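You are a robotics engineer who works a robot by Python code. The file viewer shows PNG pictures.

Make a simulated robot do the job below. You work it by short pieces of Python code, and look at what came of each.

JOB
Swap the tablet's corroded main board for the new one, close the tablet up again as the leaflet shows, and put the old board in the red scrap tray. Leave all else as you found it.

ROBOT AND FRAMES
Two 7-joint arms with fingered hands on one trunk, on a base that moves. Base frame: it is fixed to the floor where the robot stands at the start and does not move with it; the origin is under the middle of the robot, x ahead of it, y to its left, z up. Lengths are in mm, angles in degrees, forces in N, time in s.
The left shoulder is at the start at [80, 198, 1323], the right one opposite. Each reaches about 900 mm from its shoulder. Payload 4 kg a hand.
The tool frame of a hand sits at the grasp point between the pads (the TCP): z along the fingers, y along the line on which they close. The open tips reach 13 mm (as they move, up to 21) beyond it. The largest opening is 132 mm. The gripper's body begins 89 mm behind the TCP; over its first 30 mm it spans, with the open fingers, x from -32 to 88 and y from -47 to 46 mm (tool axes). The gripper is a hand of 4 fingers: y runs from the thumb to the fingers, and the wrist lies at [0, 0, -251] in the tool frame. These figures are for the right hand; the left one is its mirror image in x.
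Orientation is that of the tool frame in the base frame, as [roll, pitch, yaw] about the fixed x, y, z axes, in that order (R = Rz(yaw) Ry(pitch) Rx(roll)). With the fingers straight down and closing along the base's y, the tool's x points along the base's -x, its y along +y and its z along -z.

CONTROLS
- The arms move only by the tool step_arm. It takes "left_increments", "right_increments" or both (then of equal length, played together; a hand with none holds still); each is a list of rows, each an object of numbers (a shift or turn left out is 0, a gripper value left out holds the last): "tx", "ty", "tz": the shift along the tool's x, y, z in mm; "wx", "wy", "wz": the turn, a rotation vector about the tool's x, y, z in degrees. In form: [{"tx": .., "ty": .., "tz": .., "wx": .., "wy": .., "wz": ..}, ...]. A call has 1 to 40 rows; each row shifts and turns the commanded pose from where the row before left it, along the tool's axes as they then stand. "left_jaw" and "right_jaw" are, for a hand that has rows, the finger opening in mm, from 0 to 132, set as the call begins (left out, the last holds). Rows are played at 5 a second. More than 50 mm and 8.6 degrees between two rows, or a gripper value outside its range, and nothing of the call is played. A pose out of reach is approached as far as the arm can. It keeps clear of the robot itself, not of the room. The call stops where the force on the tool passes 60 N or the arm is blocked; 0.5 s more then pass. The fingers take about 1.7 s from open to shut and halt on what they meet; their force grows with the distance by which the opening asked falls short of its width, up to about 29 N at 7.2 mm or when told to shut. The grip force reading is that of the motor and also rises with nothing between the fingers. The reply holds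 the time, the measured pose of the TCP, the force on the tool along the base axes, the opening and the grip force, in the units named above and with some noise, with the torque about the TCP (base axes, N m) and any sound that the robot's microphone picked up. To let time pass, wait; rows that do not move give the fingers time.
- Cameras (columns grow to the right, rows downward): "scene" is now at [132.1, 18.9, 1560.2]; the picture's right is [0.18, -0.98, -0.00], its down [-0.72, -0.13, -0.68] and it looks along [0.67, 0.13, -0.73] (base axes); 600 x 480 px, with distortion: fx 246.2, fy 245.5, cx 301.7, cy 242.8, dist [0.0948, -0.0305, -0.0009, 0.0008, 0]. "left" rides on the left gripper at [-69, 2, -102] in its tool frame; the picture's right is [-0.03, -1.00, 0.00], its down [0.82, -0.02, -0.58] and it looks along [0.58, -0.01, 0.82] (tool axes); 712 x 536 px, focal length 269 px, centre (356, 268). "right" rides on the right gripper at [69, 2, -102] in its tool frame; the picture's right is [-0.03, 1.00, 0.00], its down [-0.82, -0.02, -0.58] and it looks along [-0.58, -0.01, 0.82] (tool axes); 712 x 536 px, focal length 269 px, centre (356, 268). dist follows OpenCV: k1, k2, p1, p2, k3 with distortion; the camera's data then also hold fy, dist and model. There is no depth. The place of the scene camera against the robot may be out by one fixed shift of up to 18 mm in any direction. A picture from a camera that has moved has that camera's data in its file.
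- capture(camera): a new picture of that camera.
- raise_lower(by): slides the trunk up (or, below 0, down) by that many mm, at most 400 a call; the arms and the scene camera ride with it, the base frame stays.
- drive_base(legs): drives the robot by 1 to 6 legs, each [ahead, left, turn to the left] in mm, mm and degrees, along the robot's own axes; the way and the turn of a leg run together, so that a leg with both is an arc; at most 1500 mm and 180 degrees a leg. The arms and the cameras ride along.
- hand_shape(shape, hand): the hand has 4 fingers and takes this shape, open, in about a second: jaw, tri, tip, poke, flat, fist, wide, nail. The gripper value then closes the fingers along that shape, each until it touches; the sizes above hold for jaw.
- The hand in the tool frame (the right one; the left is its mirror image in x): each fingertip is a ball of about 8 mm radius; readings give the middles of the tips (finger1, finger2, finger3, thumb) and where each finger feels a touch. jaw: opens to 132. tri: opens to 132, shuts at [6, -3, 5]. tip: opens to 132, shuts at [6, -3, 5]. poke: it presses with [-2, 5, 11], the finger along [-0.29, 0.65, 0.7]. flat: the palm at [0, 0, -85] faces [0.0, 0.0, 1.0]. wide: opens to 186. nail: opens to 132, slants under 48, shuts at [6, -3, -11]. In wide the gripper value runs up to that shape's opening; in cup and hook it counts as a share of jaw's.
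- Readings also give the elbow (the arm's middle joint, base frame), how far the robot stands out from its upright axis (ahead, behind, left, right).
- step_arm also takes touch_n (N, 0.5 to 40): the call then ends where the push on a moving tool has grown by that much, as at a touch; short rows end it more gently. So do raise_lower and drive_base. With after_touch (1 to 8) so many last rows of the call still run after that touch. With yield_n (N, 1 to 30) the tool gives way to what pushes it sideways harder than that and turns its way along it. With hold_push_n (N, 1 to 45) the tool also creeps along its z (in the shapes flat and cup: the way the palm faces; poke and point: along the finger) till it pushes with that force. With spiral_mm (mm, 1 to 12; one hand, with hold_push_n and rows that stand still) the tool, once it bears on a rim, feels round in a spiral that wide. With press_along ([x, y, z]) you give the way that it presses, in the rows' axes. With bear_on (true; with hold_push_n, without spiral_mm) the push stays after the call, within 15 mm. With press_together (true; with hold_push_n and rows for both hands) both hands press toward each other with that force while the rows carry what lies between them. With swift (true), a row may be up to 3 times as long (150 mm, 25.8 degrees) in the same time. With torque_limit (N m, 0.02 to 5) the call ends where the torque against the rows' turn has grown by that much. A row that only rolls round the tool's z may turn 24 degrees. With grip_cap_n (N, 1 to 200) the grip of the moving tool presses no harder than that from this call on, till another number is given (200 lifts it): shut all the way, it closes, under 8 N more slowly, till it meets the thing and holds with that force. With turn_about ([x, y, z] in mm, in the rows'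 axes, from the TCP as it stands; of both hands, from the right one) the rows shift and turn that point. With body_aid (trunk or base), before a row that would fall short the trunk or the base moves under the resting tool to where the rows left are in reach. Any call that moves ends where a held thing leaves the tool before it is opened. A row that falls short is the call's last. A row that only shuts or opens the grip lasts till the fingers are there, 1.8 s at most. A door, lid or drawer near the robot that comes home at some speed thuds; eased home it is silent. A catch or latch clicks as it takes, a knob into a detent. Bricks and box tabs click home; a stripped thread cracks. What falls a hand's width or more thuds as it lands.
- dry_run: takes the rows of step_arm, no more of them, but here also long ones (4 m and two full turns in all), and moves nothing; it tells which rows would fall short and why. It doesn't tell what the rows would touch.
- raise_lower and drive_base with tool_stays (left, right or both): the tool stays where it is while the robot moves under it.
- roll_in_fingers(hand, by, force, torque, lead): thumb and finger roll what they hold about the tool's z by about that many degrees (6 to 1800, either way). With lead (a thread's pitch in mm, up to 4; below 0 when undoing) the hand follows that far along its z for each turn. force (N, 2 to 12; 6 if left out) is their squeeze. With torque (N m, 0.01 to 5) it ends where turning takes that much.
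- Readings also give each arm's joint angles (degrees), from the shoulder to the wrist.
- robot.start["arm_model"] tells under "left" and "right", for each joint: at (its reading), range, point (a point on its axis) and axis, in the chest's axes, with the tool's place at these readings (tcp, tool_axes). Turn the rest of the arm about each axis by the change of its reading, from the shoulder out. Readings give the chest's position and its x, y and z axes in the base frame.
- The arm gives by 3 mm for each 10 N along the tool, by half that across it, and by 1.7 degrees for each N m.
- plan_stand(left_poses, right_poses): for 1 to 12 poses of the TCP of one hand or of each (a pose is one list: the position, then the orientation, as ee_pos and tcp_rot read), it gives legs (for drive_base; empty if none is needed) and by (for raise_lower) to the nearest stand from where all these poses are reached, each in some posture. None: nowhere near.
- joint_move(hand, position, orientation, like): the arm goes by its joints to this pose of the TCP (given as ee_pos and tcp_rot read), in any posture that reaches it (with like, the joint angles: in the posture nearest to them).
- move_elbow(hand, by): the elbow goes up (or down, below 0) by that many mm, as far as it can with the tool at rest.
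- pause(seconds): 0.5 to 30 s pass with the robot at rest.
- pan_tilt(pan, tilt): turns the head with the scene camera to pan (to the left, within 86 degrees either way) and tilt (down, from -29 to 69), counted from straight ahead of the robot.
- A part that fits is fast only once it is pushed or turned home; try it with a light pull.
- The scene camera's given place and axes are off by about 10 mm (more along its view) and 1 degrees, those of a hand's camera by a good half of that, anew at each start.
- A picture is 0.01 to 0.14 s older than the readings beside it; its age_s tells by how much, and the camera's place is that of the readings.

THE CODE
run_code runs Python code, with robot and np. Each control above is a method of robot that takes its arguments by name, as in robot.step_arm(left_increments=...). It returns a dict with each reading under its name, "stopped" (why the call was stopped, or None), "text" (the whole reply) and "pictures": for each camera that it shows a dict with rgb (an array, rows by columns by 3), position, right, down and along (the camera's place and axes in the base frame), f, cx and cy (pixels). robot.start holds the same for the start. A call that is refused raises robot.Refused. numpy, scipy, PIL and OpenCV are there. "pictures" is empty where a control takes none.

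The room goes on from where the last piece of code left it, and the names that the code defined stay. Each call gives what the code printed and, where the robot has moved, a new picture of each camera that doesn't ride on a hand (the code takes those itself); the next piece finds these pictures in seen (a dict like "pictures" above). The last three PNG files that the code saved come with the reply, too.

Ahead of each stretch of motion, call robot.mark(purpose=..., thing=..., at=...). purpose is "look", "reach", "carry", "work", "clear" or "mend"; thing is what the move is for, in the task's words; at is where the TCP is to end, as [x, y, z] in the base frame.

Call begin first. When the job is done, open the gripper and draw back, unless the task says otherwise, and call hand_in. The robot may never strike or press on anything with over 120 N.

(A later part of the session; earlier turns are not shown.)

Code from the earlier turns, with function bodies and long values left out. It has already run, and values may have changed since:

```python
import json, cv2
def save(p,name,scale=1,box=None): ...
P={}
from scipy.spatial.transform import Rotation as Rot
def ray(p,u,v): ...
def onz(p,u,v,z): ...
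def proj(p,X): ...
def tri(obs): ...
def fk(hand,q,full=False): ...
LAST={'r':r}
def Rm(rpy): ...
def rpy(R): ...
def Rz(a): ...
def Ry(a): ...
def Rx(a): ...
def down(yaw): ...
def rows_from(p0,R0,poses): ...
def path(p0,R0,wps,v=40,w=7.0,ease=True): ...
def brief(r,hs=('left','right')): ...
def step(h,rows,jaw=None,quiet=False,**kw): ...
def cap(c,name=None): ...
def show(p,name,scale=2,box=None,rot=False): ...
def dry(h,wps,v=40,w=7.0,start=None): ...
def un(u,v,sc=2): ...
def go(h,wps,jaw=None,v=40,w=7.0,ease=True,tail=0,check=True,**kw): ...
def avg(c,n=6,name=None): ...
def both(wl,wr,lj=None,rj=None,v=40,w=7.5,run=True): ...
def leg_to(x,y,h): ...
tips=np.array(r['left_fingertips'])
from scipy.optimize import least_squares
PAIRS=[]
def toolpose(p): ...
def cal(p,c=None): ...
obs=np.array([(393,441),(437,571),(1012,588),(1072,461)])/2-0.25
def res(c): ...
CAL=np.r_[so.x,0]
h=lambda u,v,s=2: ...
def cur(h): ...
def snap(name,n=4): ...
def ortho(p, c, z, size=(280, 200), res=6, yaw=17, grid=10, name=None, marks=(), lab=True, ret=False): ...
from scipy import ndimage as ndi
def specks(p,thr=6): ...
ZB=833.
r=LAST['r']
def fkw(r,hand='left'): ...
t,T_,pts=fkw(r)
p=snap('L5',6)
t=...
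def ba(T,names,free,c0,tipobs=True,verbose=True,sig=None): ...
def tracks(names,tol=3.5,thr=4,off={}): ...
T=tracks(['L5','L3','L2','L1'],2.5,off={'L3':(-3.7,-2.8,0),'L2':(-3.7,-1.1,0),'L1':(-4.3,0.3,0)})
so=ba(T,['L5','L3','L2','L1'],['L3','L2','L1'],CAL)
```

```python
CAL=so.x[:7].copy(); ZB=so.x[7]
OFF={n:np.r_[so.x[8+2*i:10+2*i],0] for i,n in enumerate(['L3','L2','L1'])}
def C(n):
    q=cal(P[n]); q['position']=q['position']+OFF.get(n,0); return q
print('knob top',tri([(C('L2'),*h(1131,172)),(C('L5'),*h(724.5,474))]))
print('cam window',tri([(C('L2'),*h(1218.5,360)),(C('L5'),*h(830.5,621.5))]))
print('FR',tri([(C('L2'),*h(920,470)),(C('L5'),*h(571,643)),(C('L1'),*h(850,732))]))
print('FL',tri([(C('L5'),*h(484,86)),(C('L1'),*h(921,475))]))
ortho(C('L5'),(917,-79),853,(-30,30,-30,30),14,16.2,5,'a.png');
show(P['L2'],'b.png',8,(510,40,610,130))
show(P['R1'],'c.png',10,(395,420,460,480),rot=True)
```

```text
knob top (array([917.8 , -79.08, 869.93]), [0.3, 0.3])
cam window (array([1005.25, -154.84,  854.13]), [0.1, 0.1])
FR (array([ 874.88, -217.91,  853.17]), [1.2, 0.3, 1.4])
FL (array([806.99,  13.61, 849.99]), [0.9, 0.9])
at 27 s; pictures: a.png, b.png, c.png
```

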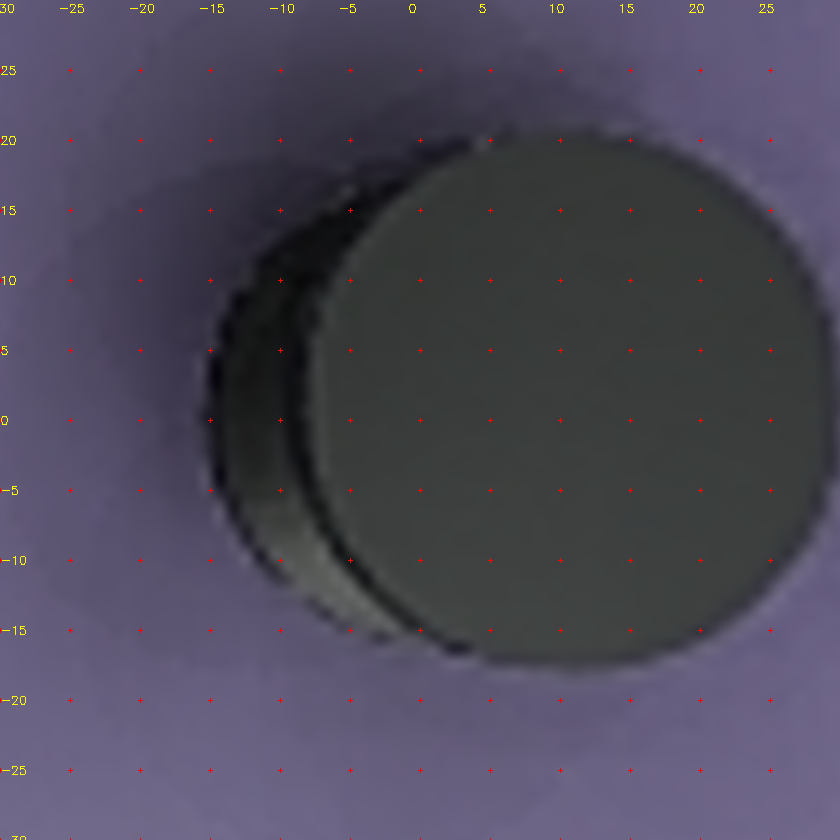

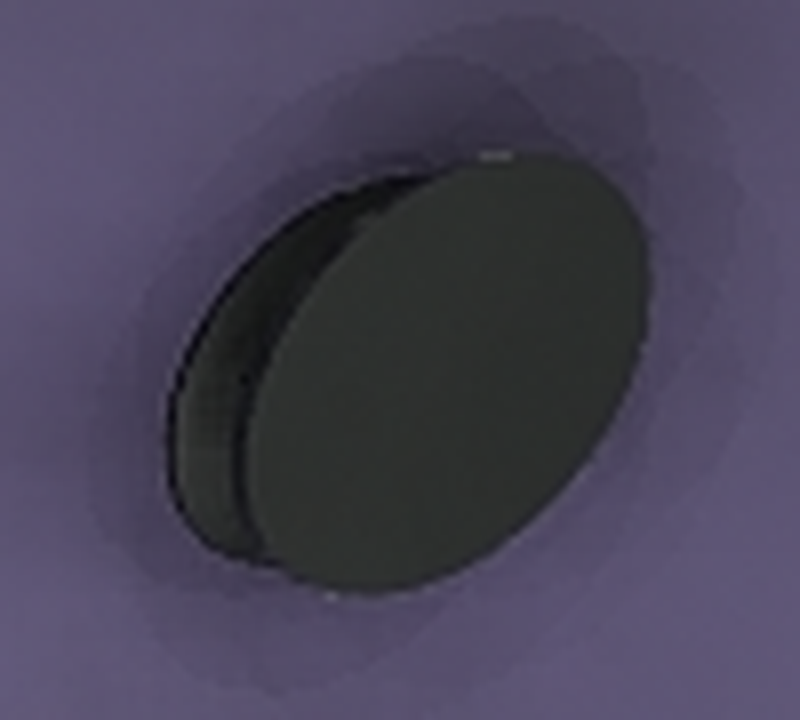

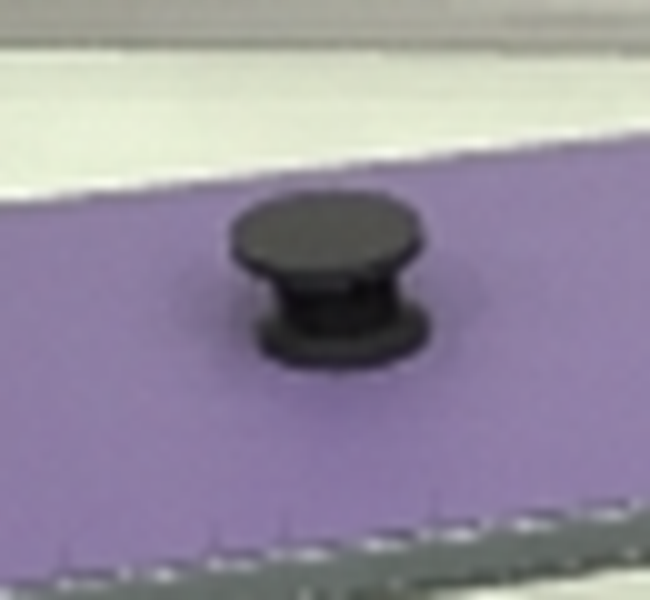

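```python
K=np.array([917.8,-79.1])
robot.mark(purpose="reach",thing="tablet's back cover",at=[917.8,-79.1,868])
go('left',[([916.5,-75,905],down(-73.8)),([917.8,-79.1,884],None)],jaw=60,v=25)
p=snap('L6'); print(toolpose(p)[0],rpy(toolpose(p)[1])); show(p,'a.png',2)
ortho(C('L6'),K,871,(-40,40,-40,40),10,16.2,5,'b.png',marks=[[(17.5*np.cos(k),17.5*np.sin(k)) for k in np.linspace(0,6.28,50)]]);
print(LAST['r']['left_fingertips'])
```

```text
left pos [916.0, -77.7, 882.7] rot [179.9, -0.1, -73.5] F [-0.4, -0.5, -0.1] T [0.02, 0.0, -0.01] w 57.4 gf 0.0 q [57.5, 14.0, 41.4, 47.2, 134.1, 128.7, -25.1] elbow [607.6, -53.6, 1102.1]
t 28.4 stopped None ["left joints allow a turn about the tool's z of: [160.0, -200.0]"]
[915.44 -78.09 883.19] [-179.98   -0.08  -73.44]
[[-17.9, 33.2, 4.6], [18.3, 33.3, 4.9], [17.5, -32.2, 4.9], [-17.8, -39.7, 4.9]]
at 28 s; pictures: scene, a.png, b.png
```

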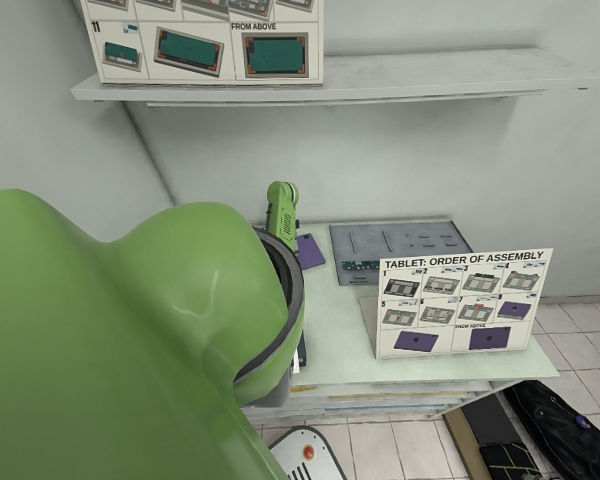

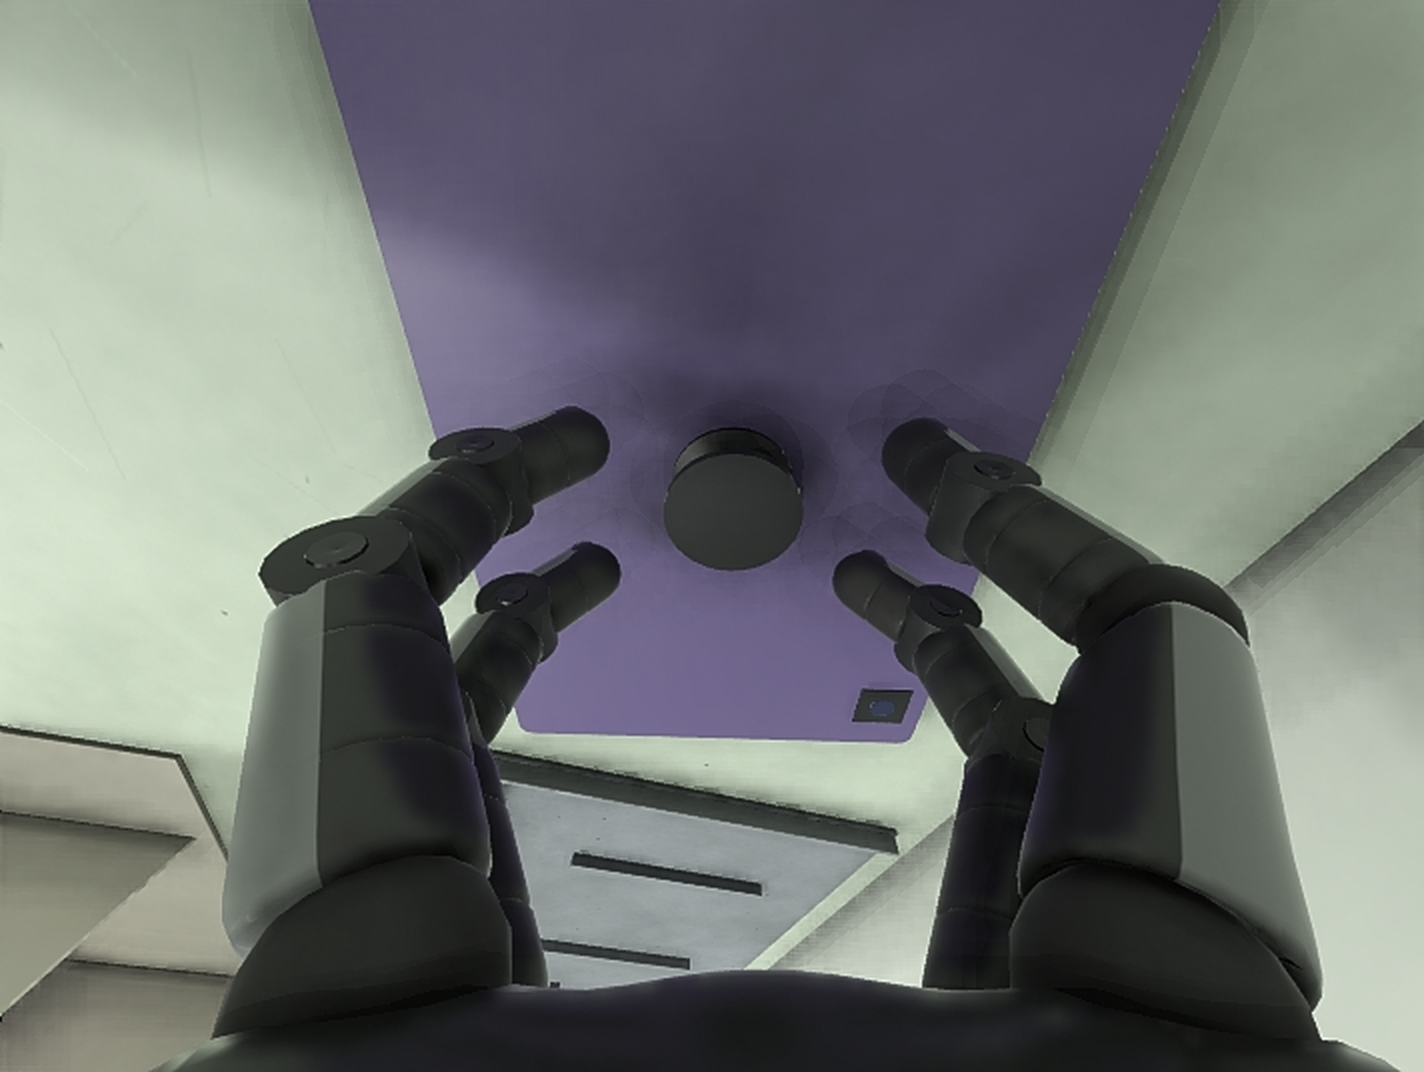

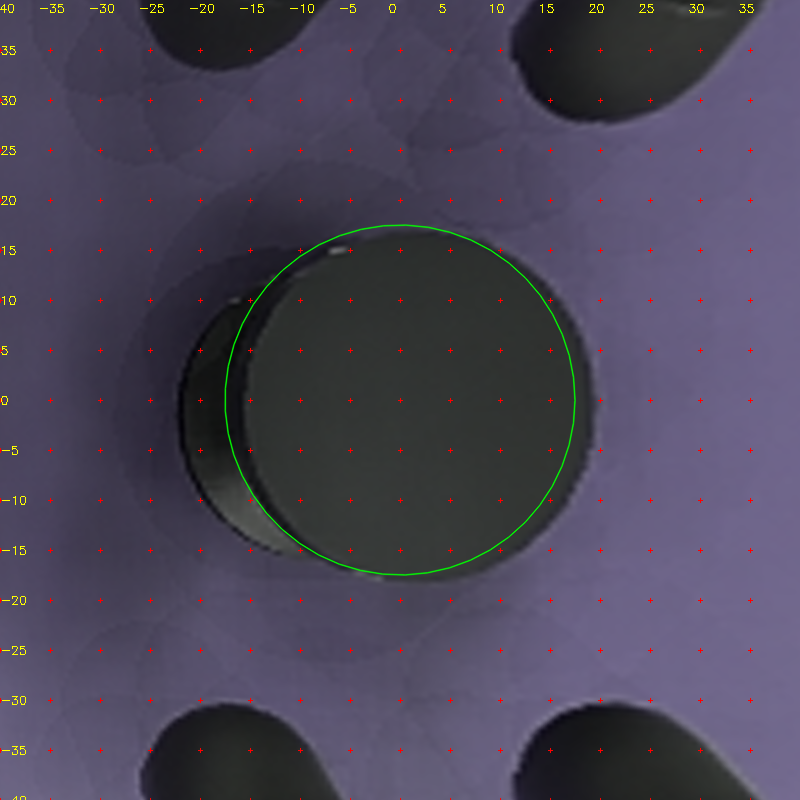

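```python
LOG=[]
def pose(): 
    t,R=cur('left'); return t,R
def pp(tag=''):
    t,R=pose(); e=rpy(R); print(tag,'pose',t,np.array([(e[0]%360)-180,e[1],e[2]])); return t,R
r=go('left',[([917.7,-80.6,869],down(-73.8))],v=6,touch_n=5,check=False); pp()
r=step('left',[{}]*2,jaw=0,grip_cap_n=14); pp(); print(r['text'])
p=snap('L7'); show(p,'a.png',2)
```

```text
left pos [916.6, -80.4, 870.9] rot [179.7, -0.2, -74.0] F [0.5, 0.1, 0.6] T [0.01, -0.01, 0.03] w 59.6 gf 0.0 q [57.1, 15.2, 38.9, 46.8, 135.8, 125.9, -23.5] elbow [610.9, -54.7, 1101.7]
t 29.7 stopped None ["left joints allow a turn about the tool's z of: [160.0, -200.0]"]
 pose [917.71 -80.8  869.04] [ -0.14  -0.03 -73.98]
left pos [918.7, -80.0, 868.9] rot [179.8, -0.2, -74.0] F [0.6, -0.5, -0.9] T [-0.01, -0.01, -0.02] w 12.3 gf 13.9 q [57.3, 15.0, 39.0, 46.9, 135.7, 125.9, -23.6] elbow [610.9, -54.7, 1101.7]
t 32.8 stopped None ["left joints allow a turn about the tool's z of: [160.0, -200.0]"]
 pose [917.55 -78.73 868.97] [ -0.12  -0.06 -73.99]
time_s: 32.8
left_ee_pos: [918.7, -80.0, 868.9]
left_tcp_rot: [179.8, -0.2, -74.0]
left_ft_force: [0.6, -0.5, -0.9]
left_mean force: [-0.02, -0.04, 0.03]
left_ft_torque: [-0.01, -0.01, -0.02]
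left_grip_width: 12.3
left_grip_force: 13.9
left_shape: jaw
left_fingertips: [[-18.1, 7.8, 3.6], [18.0, 10.6, 3.4], [18.0, -11.2, 3.5], [-19.0, -10.2, 3.3]]
left_touch: [[-16.2, 7.0, 0.9], [15.8, 9.1, 1.4], [15.5, -10.7, 1.2], [-14.6, -8.9, -1.0]]
left_joint angles: [57.3, 15.0, 39.0, 46.9, 135.7, 125.9, -23.6]
left_elbow: [610.9, -54.7, 1101.7]
right_ee_pos: [212.8, -503.4, 980.5]
right_tcp_rot: [-179.7, -0.1, 117.9]
right_ft_force: [0.4, 0.5, 0.5]
right_mean force: [-0.09, -0.42, 0.19]
right_ft_torque: [0.01, 0.02, -0.01]
right_grip_width: 132.0
right_grip_force: 0.0
right_shape: jaw
right_fingertips: [[18.0, 74.3, 4.6], [-17.4, 73.7, 5.9], [-18.1, -74.9, 5.6], [18.0, -74.2, 5.8]]
right_joint angles: [-0.2, -43.1, 89.7, 71.4, 105.6, 163.9, 16.0]
right_elbow: [77.3, -250.0, 1120.9]
left joints allow a turn about the tool's z of: [160.0, -200.0]
trunk travel left (down, up): [-739.0, 101.0]
robot x, y, heading: [198.5, -58.1, -61.9]
stands out: [456.0, 275.0, 686.0, 279.0]
chest position: [202.2, -59.5, 1332.3]
chest axes: [[0.4695, -0.8829, -0.0017], [0.8829, 0.4695, -0.0018], [0.0024, -0.0006, 1.0]]
head pan, tilt: [57.9, 48.1]
at 33 s; pictures: scene, a.png
```

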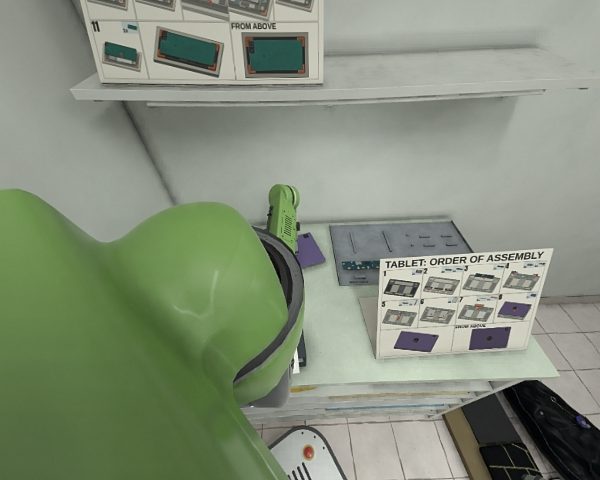

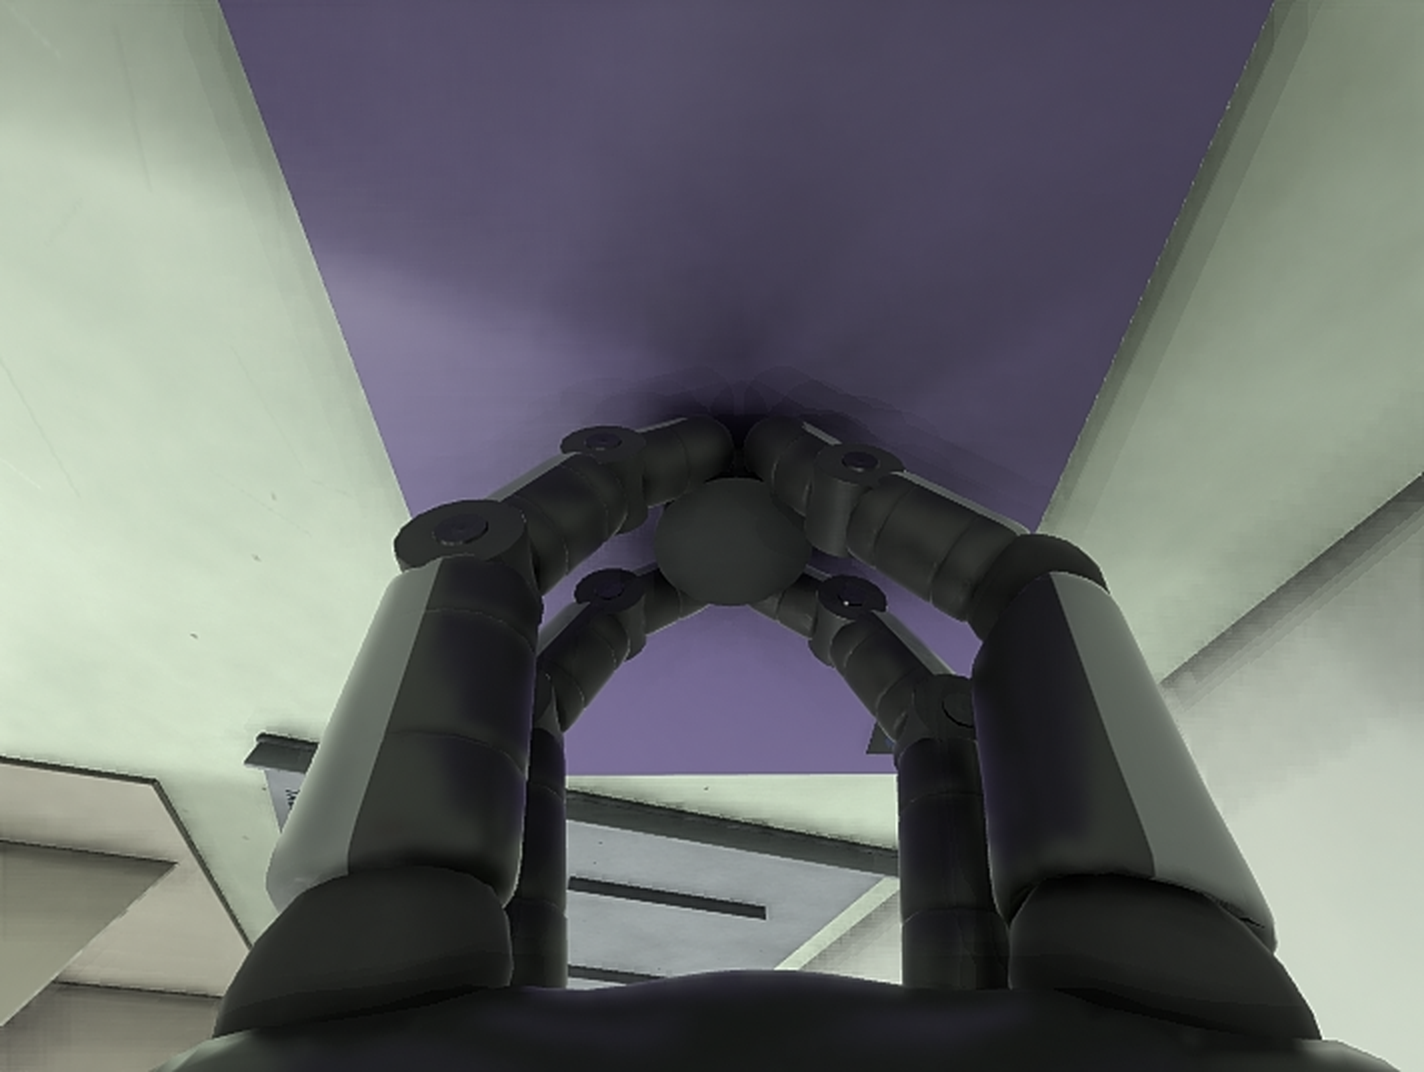

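```python
ortho(C('L7'),K,852,(300,220),4,16.2,10,'b.png');
robot.mark(purpose="work",thing="tablet's back cover",at=[917.6,-79,880])
r=step('left',[{'tz':-1.5}]*2+[{'tz':-2}]*4+[{}]*3); print(r['left_mean force'],r['left_fingertips']); pp()
p=snap('L8'); show(p,'a.png',2)
```

```text
left pos [919.5, -81.8, 882.2] rot [179.8, -0.2, -74.0] F [0.2, -0.9, -4.7] T [0.01, 0.01, 0.03] w 11.3 gf 13.9 q [57.2, 14.7, 41.1, 46.8, 134.0, 128.6, -25.2] elbow [612.2, -52.6, 1104.3]
t 35.3 stopped None ["left joints allow a turn about the tool's z of: [160.0, -200.0]"]
[-0.18, 0.15, -4.74] [[-18.1, 7.8, 3.6], [18.0, 10.6, 3.4], [17.1, -10.4, 4.2], [-19.0, -10.2, 3.3]]
 pose [919.06 -80.44 882.37] [ -0.19   0.02 -74.02]
at 35 s; pictures: scene, b.png, a.png
```

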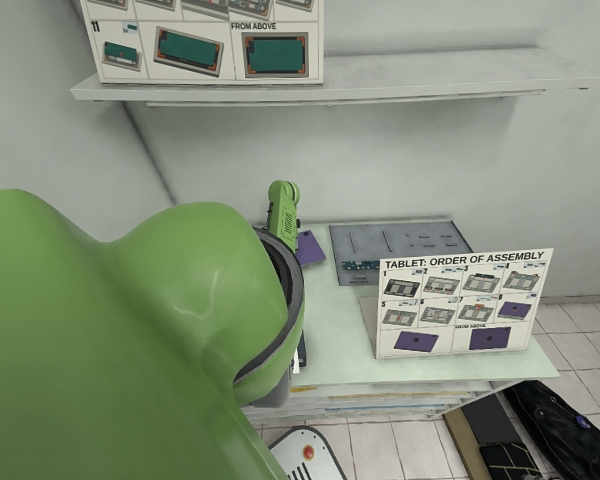

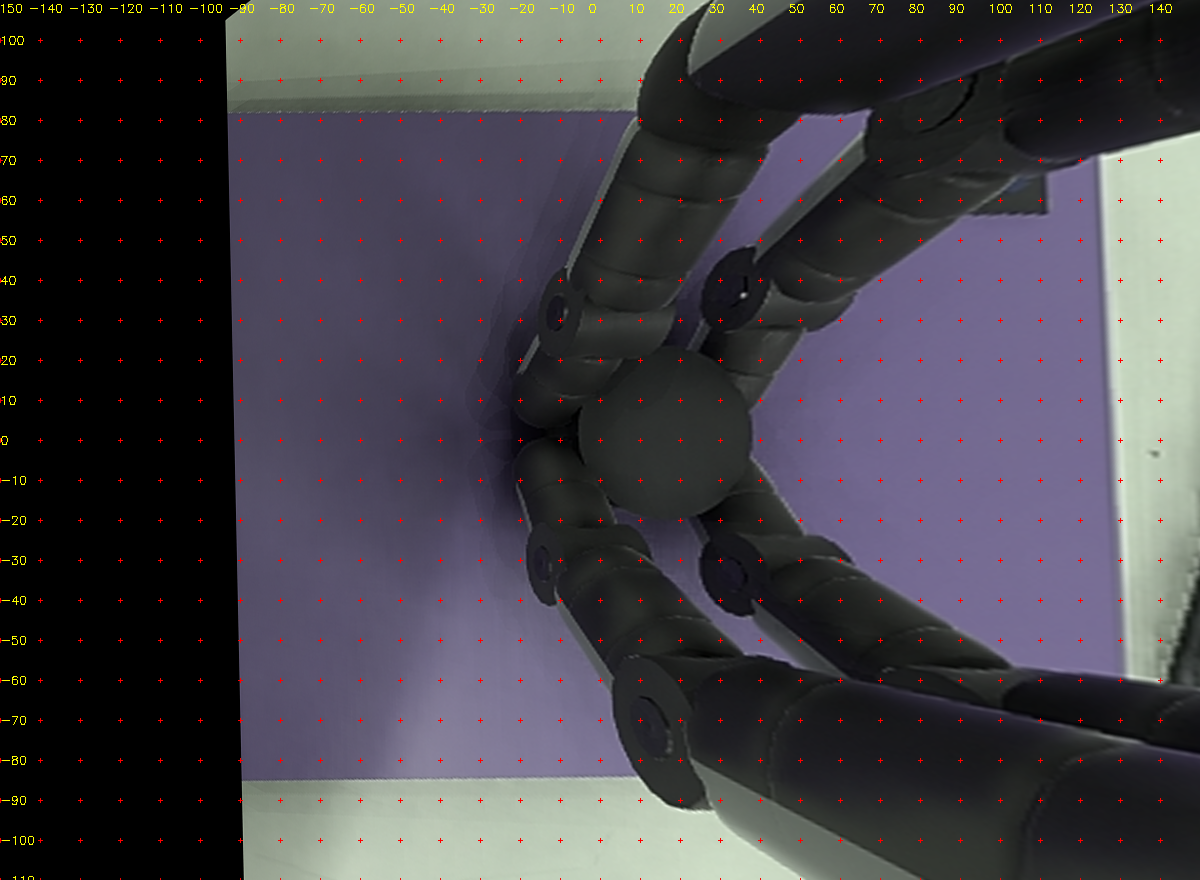

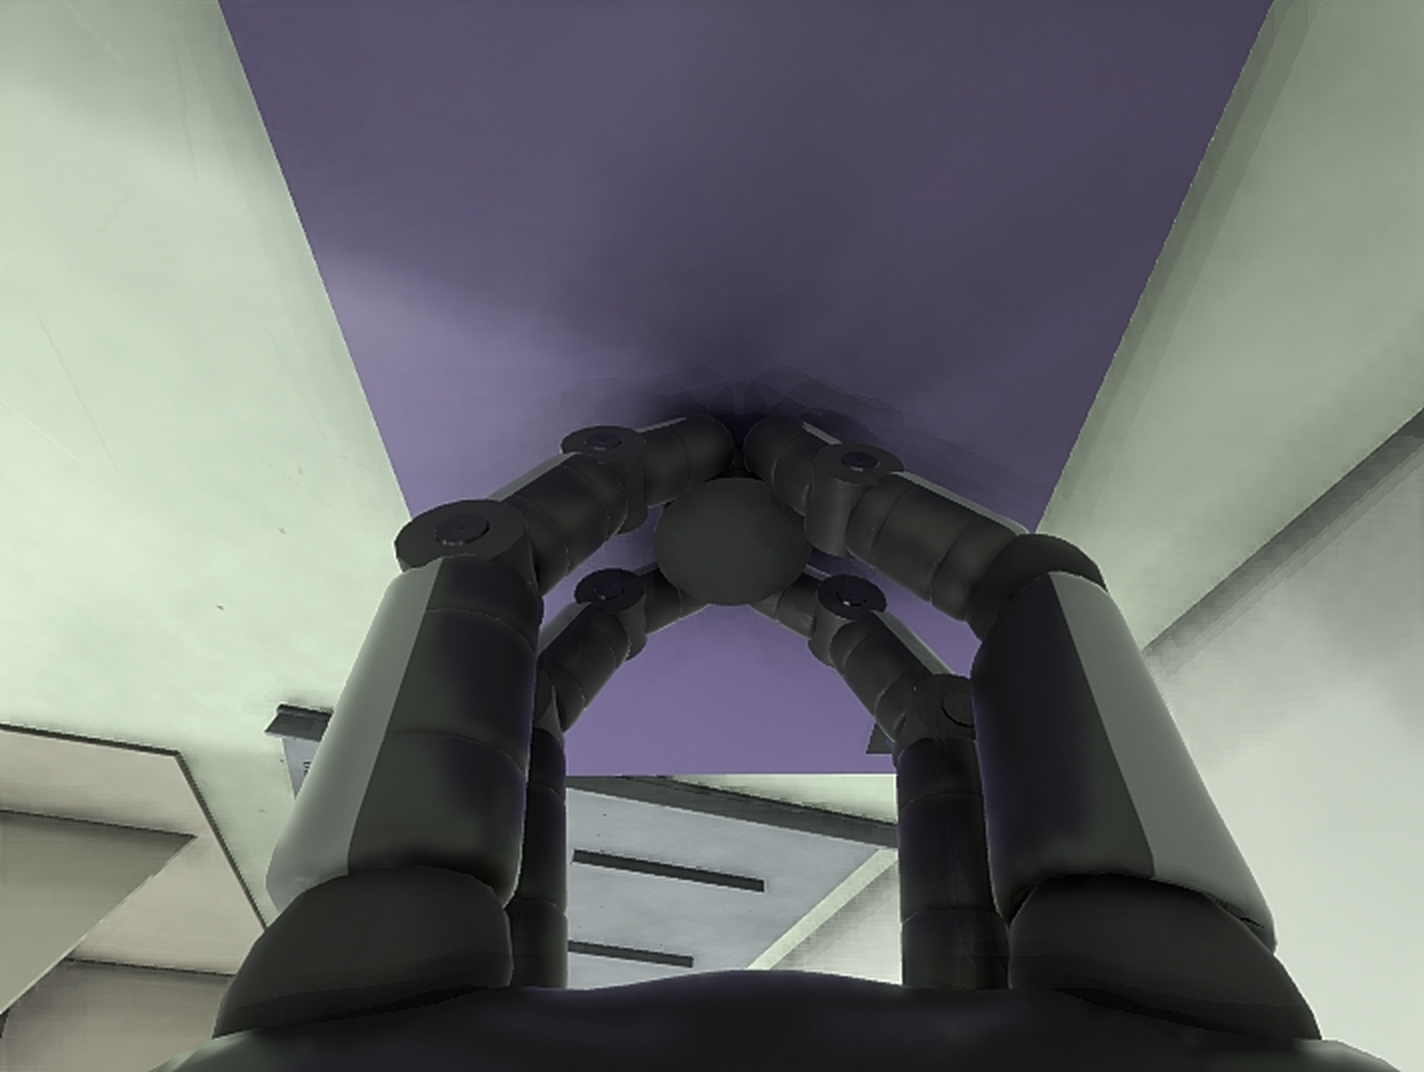

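```python
def pp(tag=''):
    t,R=pose(); e=rpy(R); print(tag,'pose',t,np.array([(e[0]%360)-180,e[1],e[2]])); return t,R
robot.mark(purpose="carry",thing="tablet",at=[830,-72,869])
go('left',[([900,-78,895],down(-88)),([830,-72,895],down(-140))],v=20,w=5); pp()
leg=leg_to(189,-74,-38); print(leg)
r=robot.drive_base(legs=[leg],tool_stays='left'); LAST['r']=r; brief(r); print(r['robot x, y, heading'],r['stands out'],r['chest position'])
r=robot.pan_tilt(pan=36,tilt=48); LAST['r']=r
p=snap('L9'); pp(); show(p,'a.png',2)
p=avg('scene',3,'S4'); show(p,'b.png',2.5)
```

```text
left pos [829.2, -73.4, 893.2] rot [180.0, 0.1, -139.9] F [0.3, -0.1, -6.0] T [-0.01, 0.0, 0.02] w 10.9 gf 14.4 q [57.0, -14.6, 67.6, 52.8, 130.3, 133.8, -94.5] elbow [521.2, -47.5, 1097.9]
t 38.7 stopped None ["left joints allow a turn about the tool's z of: [90.0, -290.0]"]
 pose [830.32 -74.2  892.86] [  -0.03    0.36 -139.94]
[6.102499502502768, -17.630583158531813, 23.9]
left pos [828.9, -69.1, 893.2] rot [-179.8, 0.2, -139.4] F [0.4, 0.7, -5.6] T [0.0, 0.01, -0.02] w 10.9 gf 13.8 q [25.2, -1.0, 58.6, 47.0, 132.1, 131.4, -84.7] elbow [528.2, -0.4, 1102.8]
right pos [385.8, -473.3, 980.1] rot [-179.7, -0.1, 142.1] F [-0.1, -1.0, 0.7] T [0.0, 0.01, -0.01] w 132.0 gf 0.0 q [-0.3, -43.3, 89.8, 71.6, 105.6, 163.9, 16.1] elbow [153.9, -297.3, 1117.8]
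t 42.7 stopped None []
[191.9, -73.7, -37.7] [562.0, 275.0, 491.0, 278.0] [193.3, -75.2, 1331.7]
 pose [827.91 -69.07 893.66] [   0.16    0.2  -139.58]
at 44 s; pictures: scene, a.png, b.png
```

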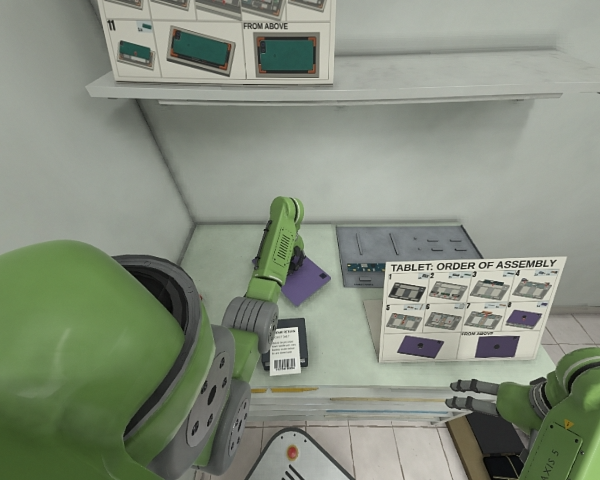

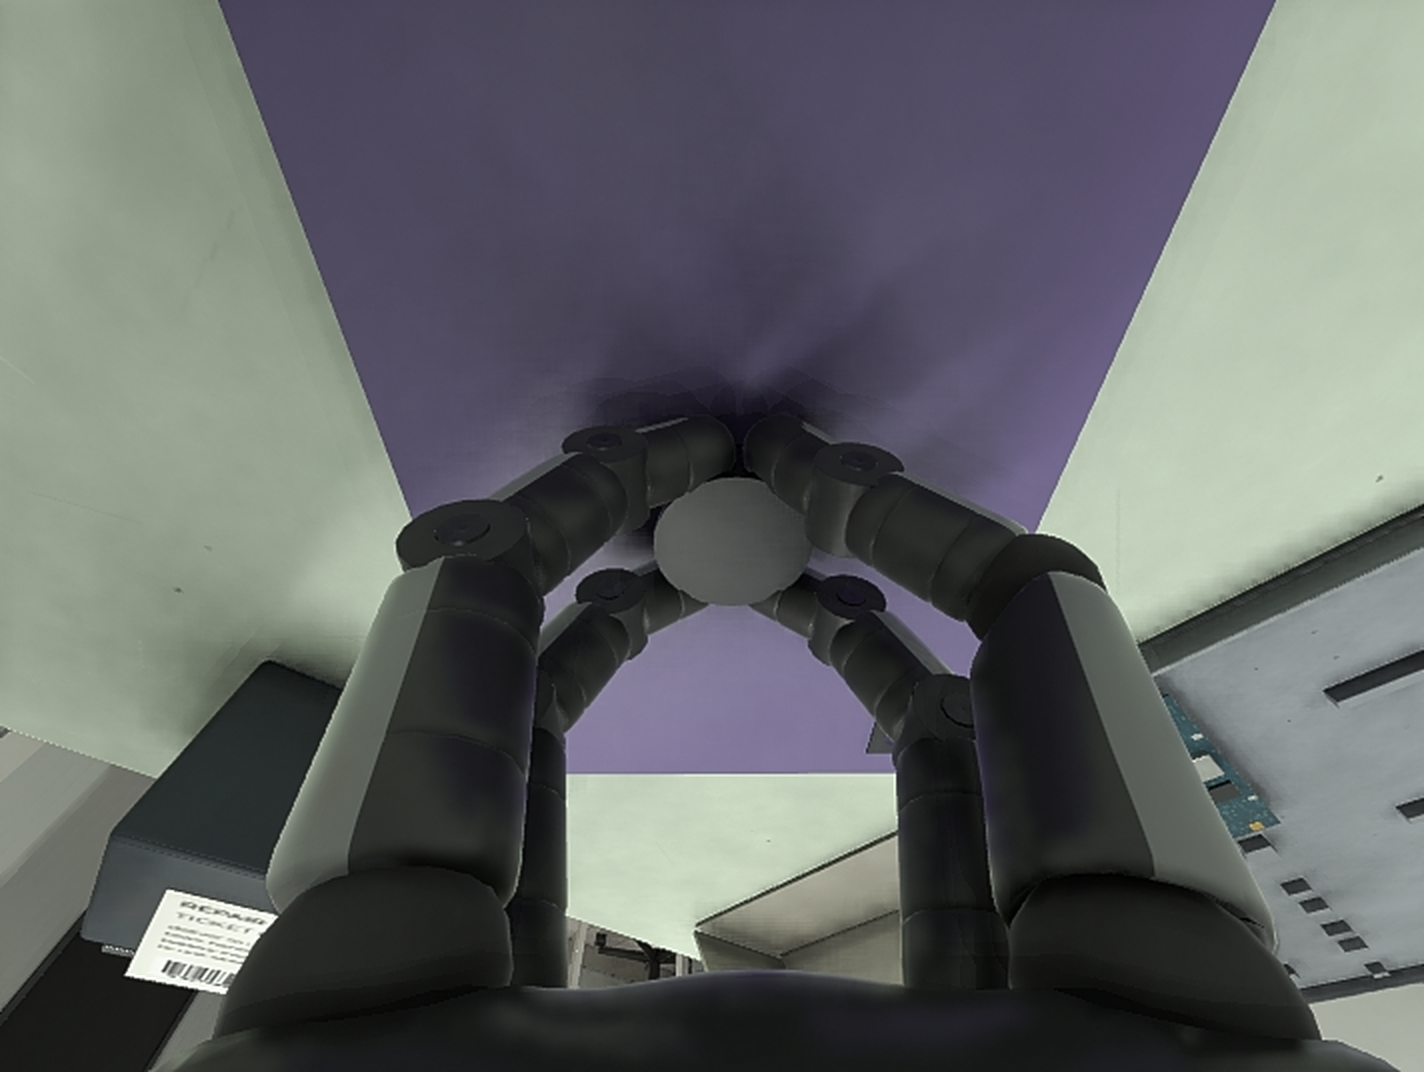

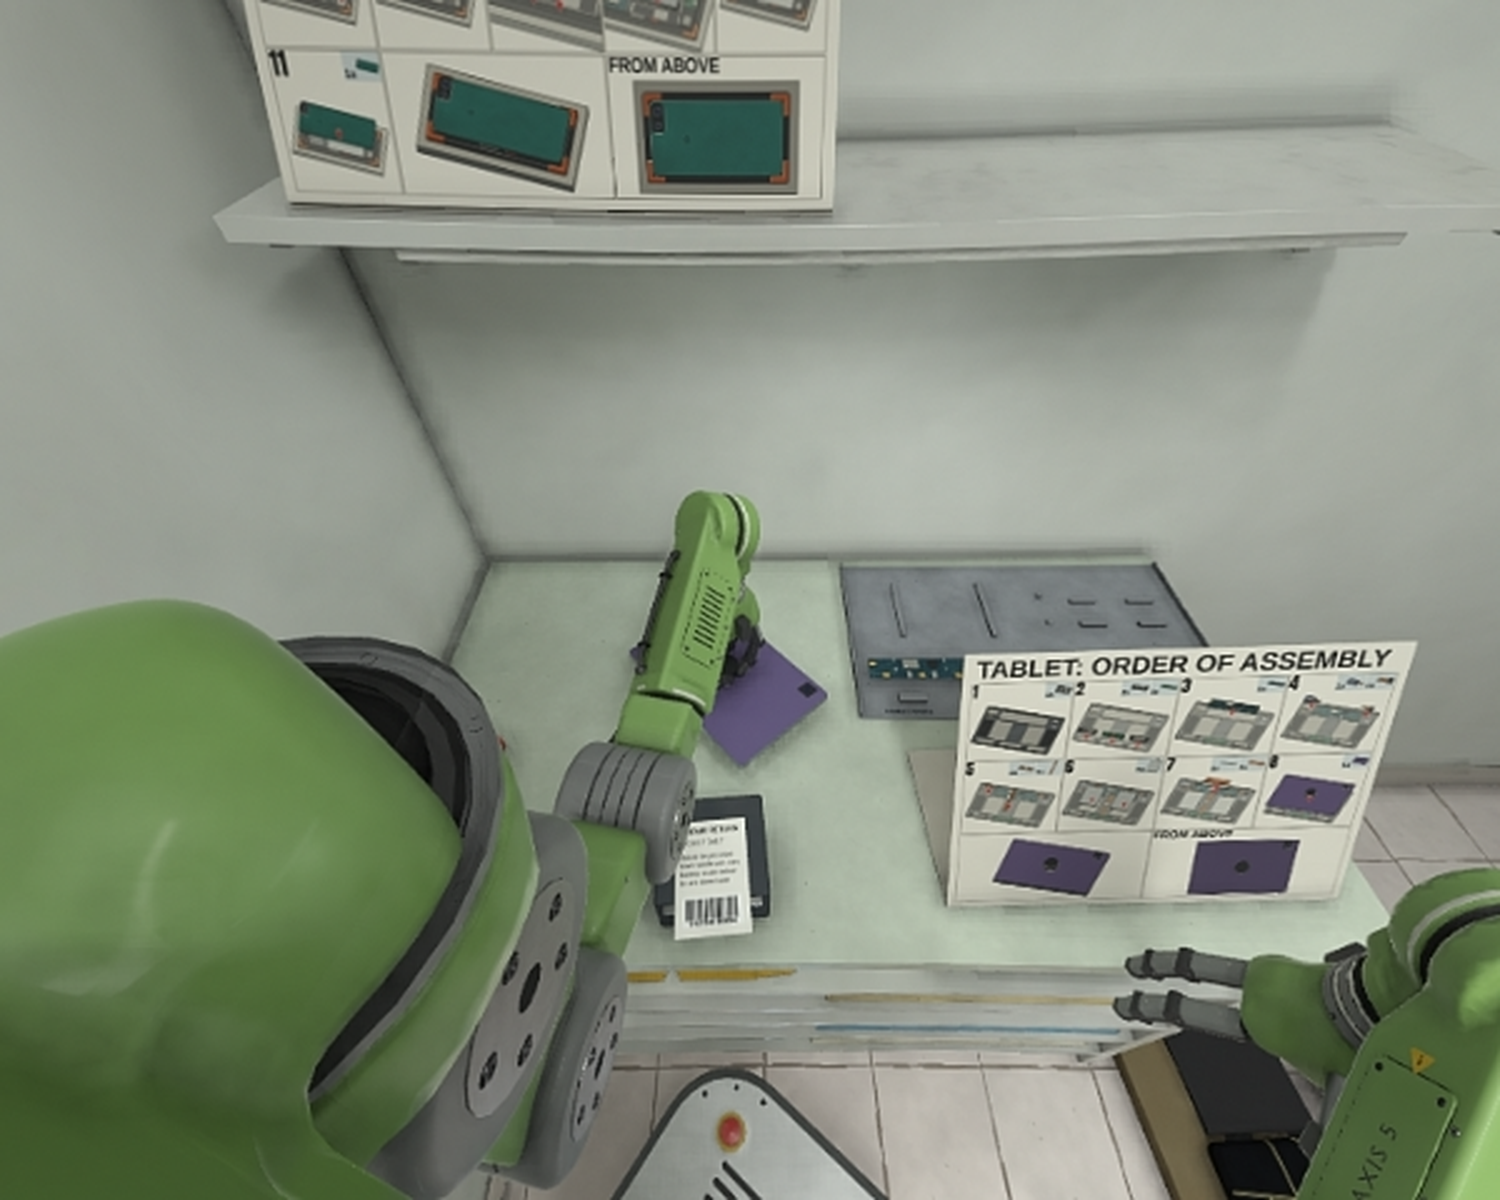

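```python
def edge_pts(p,a,b,n=25,hw=5,chan=None):
    # subpixel strongest colour edge near the picture segment a-b
    im=p['rgb'].astype(np.float32); a=np.array(a,float); b=np.array(b,float); d=(b-a)/np.linalg.norm(b-a); nn=np.array([-d[1],d[0]])
    s=np.arange(-hw,hw+0.01,0.25); out=[]
    for t in np.linspace(0,1,n):
        c=a+(b-a)*t; prof=0
        for k in (-1,0,1):
            xy=(c+k*d)[None]+s[:,None]*nn
            prof=prof+cv2.remap(im,xy[None,:,0].astype(np.float32),xy[None,:,1].astype(np.float32),cv2.INTER_LINEAR)[0]
        pr=prof@np.array(chan,float) if chan is not None else prof.mean(1)
        g=np.abs(ndi.gaussian_filter1d(pr,2.5,order=1)); i=g[3:-3].argmax()+3
        w=np.clip(g[i-3:i+4]-0.5*g[i],0,None); out.append(c+nn*(w@s[i-3:i+4])/w.sum())
    return np.array(out)
pur=(0,-1,1)
q=C('L5'); E={}
for k,a,b in [('v-',(490,130),(566,620)),('v+',(995,150),(858,635)),('u-',(510,87),(980,111)),('u+',(590,642),(840,651))]:
    e=edge_pts(q,h(*a),h(*b),chan=pur); X=np.array([onz(q,*x,852) for x in e]); E[k]=X
    V=np.array([np.cos(np.radians(16.2)),np.sin(np.radians(16.2)),0]);U=np.array([V[1],-V[0],0]); uu=(X-[917.8,-79.1,0])@U; vv=(X-[917.8,-79.1,0])@V
    print(k,np.polyfit(uu,vv,1)*[57.3,1] if k[0]=='v' else np.polyfit(vv,uu,1)*[57.3,1])
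q=C('L9'); t,R=toolpose(P['L9'])
e1=edge_pts(q,h(222,10),h(408,505),chan=pur); e2=edge_pts(q,h(1270,10),h(1042,520),chan=pur); e3=edge_pts(q,h(580,774),h(885,773),chan=pur)
CW,CL=162.0,245.0
def res(x):
    Rr=R@Rot.from_rotvec(np.radians(x[3:6])).as_matrix(); c=t+R@x[:3]; out=[]
    for e,ax,val in ((e1,1,CW/2),(e2,1,-CW/2),(e3,0,CL/2)):
        for uv in e:
            o,d=ray(q,*uv); X=o+d*((c-o)@Rr[:,2])/(d@Rr[:,2]); out.append((X-c)@Rr[:,ax]-val)
    o,d=ray(q,*h(733,542)); k=c-Rr[:,2]*19; out+=list(5*np.cross(k-o,d))
    return np.array(out)
so=least_squares(res,[0,0,17,0,0,0]); print(so.x,np.abs(so.fun).max())
```

```text
v- [  0.03 -80.52]
v+ [-0.2  80.36]
u- [   0.07 -120.74]
u+ [  0.01 122.68]
[-1.3  -0.32 13.27 -1.27  0.13 -0.51] 0.43878990382917493
at 44 s; pictures: none, as the robot has not moved
```

```python
robot.mark(purpose="carry",thing="tablet",at=[830,-70,865])
Rt=down(-140)@Rx(1.2)
go('left',[([830,-70,872],Rt)],v=12); pp()
r=step('left',[{'tz':1.0}]*12,touch_n=4.5); pp()
r=robot.hand_shape(shape='wide',hand='right'); LAST['r']=r; brief(r); print(r['right_fingertips'],r['left_fingertips'])
p=snap('L10'); pp()
def Rr(l,yaw=-140): return down(yaw)@Ry(-l)
print(Rr(45).round(2))
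```

```text
left pos [831.7, -69.9, 869.8] rot [-179.0, 0.2, -140.0] F [-0.7, 1.6, -5.5] T [-0.01, 0.0, 0.01] w 10.9 gf 14.3 q [25.5, 0.0, 54.2, 47.9, 136.0, 126.2, -82.1] elbow [525.8, -0.4, 1096.5]
t 45.1 stopped None ["left joints allow a turn about the tool's z of: [100.0, -260.0]"]
 pose [830.99 -70.24 869.87] [   1.02    0.07 -139.98]
left pos [832.0, -71.8, 864.4] rot [-178.9, -0.1, -140.0] F [0.5, 1.4, -3.1] T [-0.11, 0.07, 0.02] w 10.7 gf 14.1 q [25.4, 0.1, 53.2, 48.1, 136.8, 125.0, -81.3] elbow [524.5, -0.5, 1090.9]
t 47.9 stopped stopped in row 11 (left hand): the force on the tool changed by as much as was asked; the commanded pose now lies on the row's line, as far along as the tool got ["left joints allow a turn about the tool's z of: [100.0, -260.0]", "stopped in row 11 (left hand): the force on the tool changed by as much as was asked; the commanded pose now lies on the row's line, as far along as the tool got"]
 pose [831.25 -71.14 864.03] [   1.18    0.02 -139.93]
left pos [832.0, -71.8, 864.4] rot [-178.9, -0.1, -140.0] F [0.7, 0.1, -3.3] T [-0.08, 0.12, 0.01] w 10.7 gf 13.8 q [25.5, 0.1, 53.1, 48.1, 136.9, 125.0, -81.3] elbow [524.5, -0.5, 1090.9]
right pos [384.8, -474.8, 979.5] rot [-179.8, -0.1, 142.1] F [0.7, -0.3, -1.3] T [0.02, 0.0, 0.03] w 186.1 gf 0.1 q [-0.3, -43.2, 89.7, 71.5, 105.6, 163.9, 16.1] elbow [155.6, -299.6, 1118.4]
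t 48.8 stopped None []
[[17.5, 101.6, -12.1], [-18.6, 102.4, -11.8], [-18.0, -102.6, -12.3], [17.7, -101.6, -13.8]] [[-18.1, 7.8, 3.6], [18.0, 10.6, 3.4], [17.8, -9.7, 4.2], [-19.4, -9.3, 2.3]]
 pose [831.25 -71.17 864.04] [   1.18    0.01 -139.93]
[[-0.54 -0.64  0.54]
 [-0.45  0.77  0.45]
 [-0.71  0.   -0.71]]
at 49 s; pictures: scene
```

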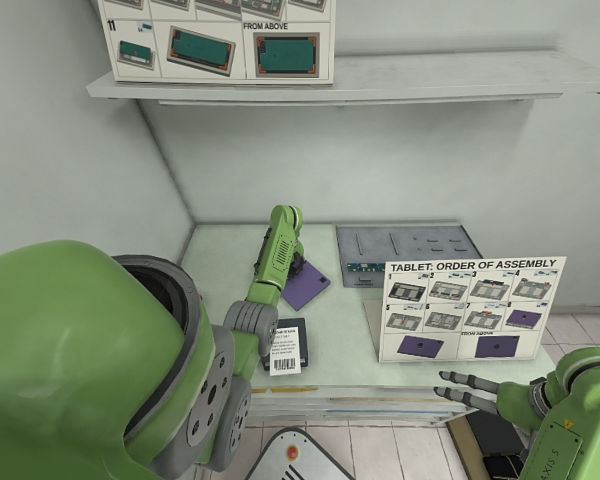

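```python
def d_leaf(X):
    a=np.array([513,-308,840.]); e1=np.array([0,-1,0.]); e2=np.array([155,0,262.]); L2_=np.linalg.norm(e2); e2/=L2_
    d=X-a; return np.linalg.norm(d-np.clip(d@e1,0,410)*e1-np.clip(d@e2,0,L2_)*e2)
def d_box(X,lo,hi): return np.linalg.norm(np.maximum(0,np.maximum(np.array(lo)-X,X-np.array(hi))))
def hand_pts(t,R,sgn=1,half=102):
    pts=[([x,y*half,-10],9) for x in(-18,18) for y in(-1,1)]+[([x,y*(half*0.5+32),-55],16) for x in(-18,18) for y in(-1,1)]
    pts+=[([0,0,-110],50),([sgn*69,0,-105],25),([0,0,-180],45),([0,0,-251],60)]
    return [(t+R@np.array(p,float),r_) for p,r_ in pts]
def clear(h,wps,half=102,S=None):
    out=[]
    for t,R in path(*cur(h),wps):
        pts=hand_pts(t,R,1 if h=='right' else -1,half)
        if S is not None:
            W=t-251*R[:,2]; pts+=[(W+(S-W)*k-[0,0,1]*np.array(200*k),52) for k in(0.15,0.3,0.45)]
        out.append((min(d_leaf(X)-r_ for X,r_ in pts),min(d_box(X,(495,-115,840),(635,8,925))-r_ for X,r_ in pts),min(d_box(X,(770,-760,840),(1085,-254,856))-r_ for X,r_ in pts)))
    return np.array(out).round(0).T
TC=np.array([831.3,-70.5,0]); Uv=np.array([np.cos(np.radians(-139.5)),np.sin(np.radians(-139.5)),0]); Vv=np.array([-Uv[1],Uv[0],0])
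def W(u,v,z): return TC+u*Uv+v*Vv+np.array([0,0,z])
print(Uv,Vv)
wr=[([440,-310,985],Rr(5,165)),([560,-165,990],Rr(22,197)),([700,-150,955],Rr(40,220.5)),(W(62,0,895),Rr(45,220.5))]
print(clear('right',wr,S=np.array([135,-279,1332.])))
print(dry('right',wr)); print(dry('right',wr+[(W(48,0,856),None)]))
```

```text
[-0.76 -0.65  0.  ] [ 0.65 -0.76  0.  ]
[[111. 110. 108. 110. 123. 129. 105.  79.  53.  40.  38.  39.  41.  61.
   54.  34.  18.  18.  22.]
 [258. 230. 193. 158. 126.  99.  79.  67.  63.  60.  58.  55.  46.  35.
   21.   6.  20.  30.  40.]
 [327. 325. 323. 319. 314. 314. 317. 293. 265. 238. 212. 184. 155. 122.
   94.  75.  61.  54.  53.]]
(19, 'right hand would fall short: row 15, 16, 17, 18, 19 (row 15: joint 5 at its end (1 is at the shoulder); short by 17.0 mm and 3.0 degrees; another posture of the arm reaches the last pose; with body_aid the robot looks for a place from which the rows are in reach)')
(20, 'right hand would fall short: row 15, 16, 17, 18, 19 (row 15: joint 5 at its end (1 is at the shoulder); short by 18.0 mm and 4.0 degrees; another posture of the arm reaches the last pose; with body_aid the robot looks for a place from which the rows are in reach)')
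at 49 s; pictures: scene
```

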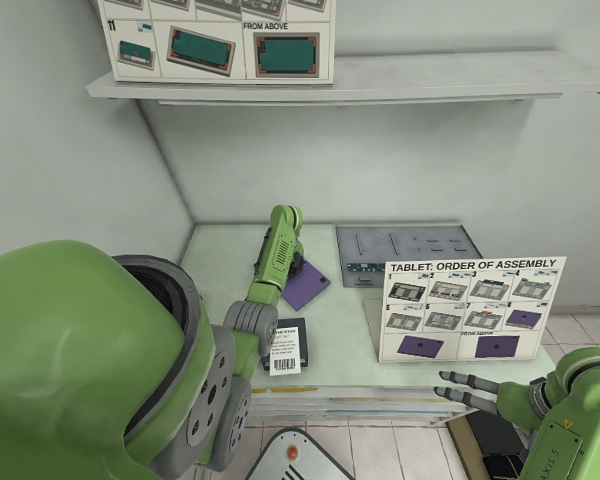

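```python
def ik(hand,t,R,q0,q3=None,chest=None):
    r=LAST['r']; Cx=np.array(r['chest axes']).T; c=np.array(r['chest position']) if chest is None else np.array(chest)
    q0=np.array(q0,float)
    def res(q):
        tt,T=fk(hand,q); e=np.r_[c+Cx@tt-t,np.degrees(Rot.from_matrix((Cx@T).T@R).as_rotvec())*3]
        return np.r_[e,(q[2]-q3)*0.3 if q3 is not None else 0,(q-q0)*0.002]
    so=least_squares(res,q0); tt,T,pts=fk(hand,so.x,True)
    return so.x.round(0),round(float(np.abs(so.fun[:6]).max()),1),(c+pts@Cx.T)[[3,5]].round(0)
for l in (45,35,25):
  for q3 in (-20,10,40):
    print(l,q3,*ik('right',W(50,0,858),Rr(l,220.5),[45,20,30,30,150,110,0],q3))
  print(l,'flip',*ik('right',W(50,0,858),Rr(l,220.5),[45,20,30,30,-150,-110,100],20))
  print(l,'flip',*ik('right',W(50,0,858),Rr(l,220.5),[45,20,30,30,50,-110,100],20))
```

```text
45 -20 [ -45.   46.  -20.   63.   46.  298. -117.] 0.0 [[ 356. -254. 1078.]
 [ 658. -218. 1036.]]
45 10 [ -45.   32.   10.   46.   46.  300. -119.] 0.0 [[ 357. -254. 1087.]
 [ 658. -218. 1036.]]
45 40 [ -45.   26.   40.    9.   49.  311. -131.] 0.0 [[ 373. -252. 1146.]
 [ 658. -218. 1036.]]
45 flip [ -45. -265.  278.   53. -309.  -36.  218.] 11.8 [[ 372. -248. 1193.]
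 [ 636. -212. 1039.]]
45 flip [-45.  28.  20.  37.  47. -58. 239.] 0.0 [[ 359. -253. 1098.]
 [ 658. -218. 1036.]]
35 -20 [ -46.   52.  -20.   57.   40.  290. -108.] 0.0 [[ 383. -242. 1106.]
 [ 684. -197. 1064.]]
35 10 [ -46.   39.   10.   38.   40.  292. -110.] 0.0 [[ 384. -242. 1116.]
 [ 684. -197. 1064.]]
35 40 [ -46.   40.   36.   -5.   39.  310. -123.] 0.3 [[ 409. -238. 1197.]
 [ 683. -196. 1064.]]
35 flip [ -47. -264.  283.   51. -323.  -44.  235.] 13.1 [[ 385. -238. 1203.]
 [ 656. -194. 1064.]]
35 flip [-46.  36.  20.  28.  39. -65. 248.] 0.0 [[ 387. -241. 1131.]
 [ 684. -197. 1064.]]
25 -20 [ -48.   63.  -20.   40.   34.  287. -104.] 0.0 [[ 419. -227. 1158.]
 [ 712. -172. 1086.]]
25 10 [ -48.   52.   10.   16.   33.  293. -107.] 0.0 [[ 426. -225. 1182.]
 [ 712. -172. 1086.]]
25 40 [ -48.   51.   19.    3.   32.  299. -111.] 2.1 [[ 429. -224. 1205.]
 [ 707. -172. 1086.]]
25 flip [ -49. -265.  291.   47. -331.  -54.  248.] 15.4 [[ 400. -228. 1210.]
 [ 675. -174. 1084.]]
25 flip [-48.  54.  15.   5.  32. -62. 250.] 0.6 [[ 432. -224. 1204.]
 [ 711. -172. 1086.]]
at 49 s; pictures: none, as the robot has not moved
```

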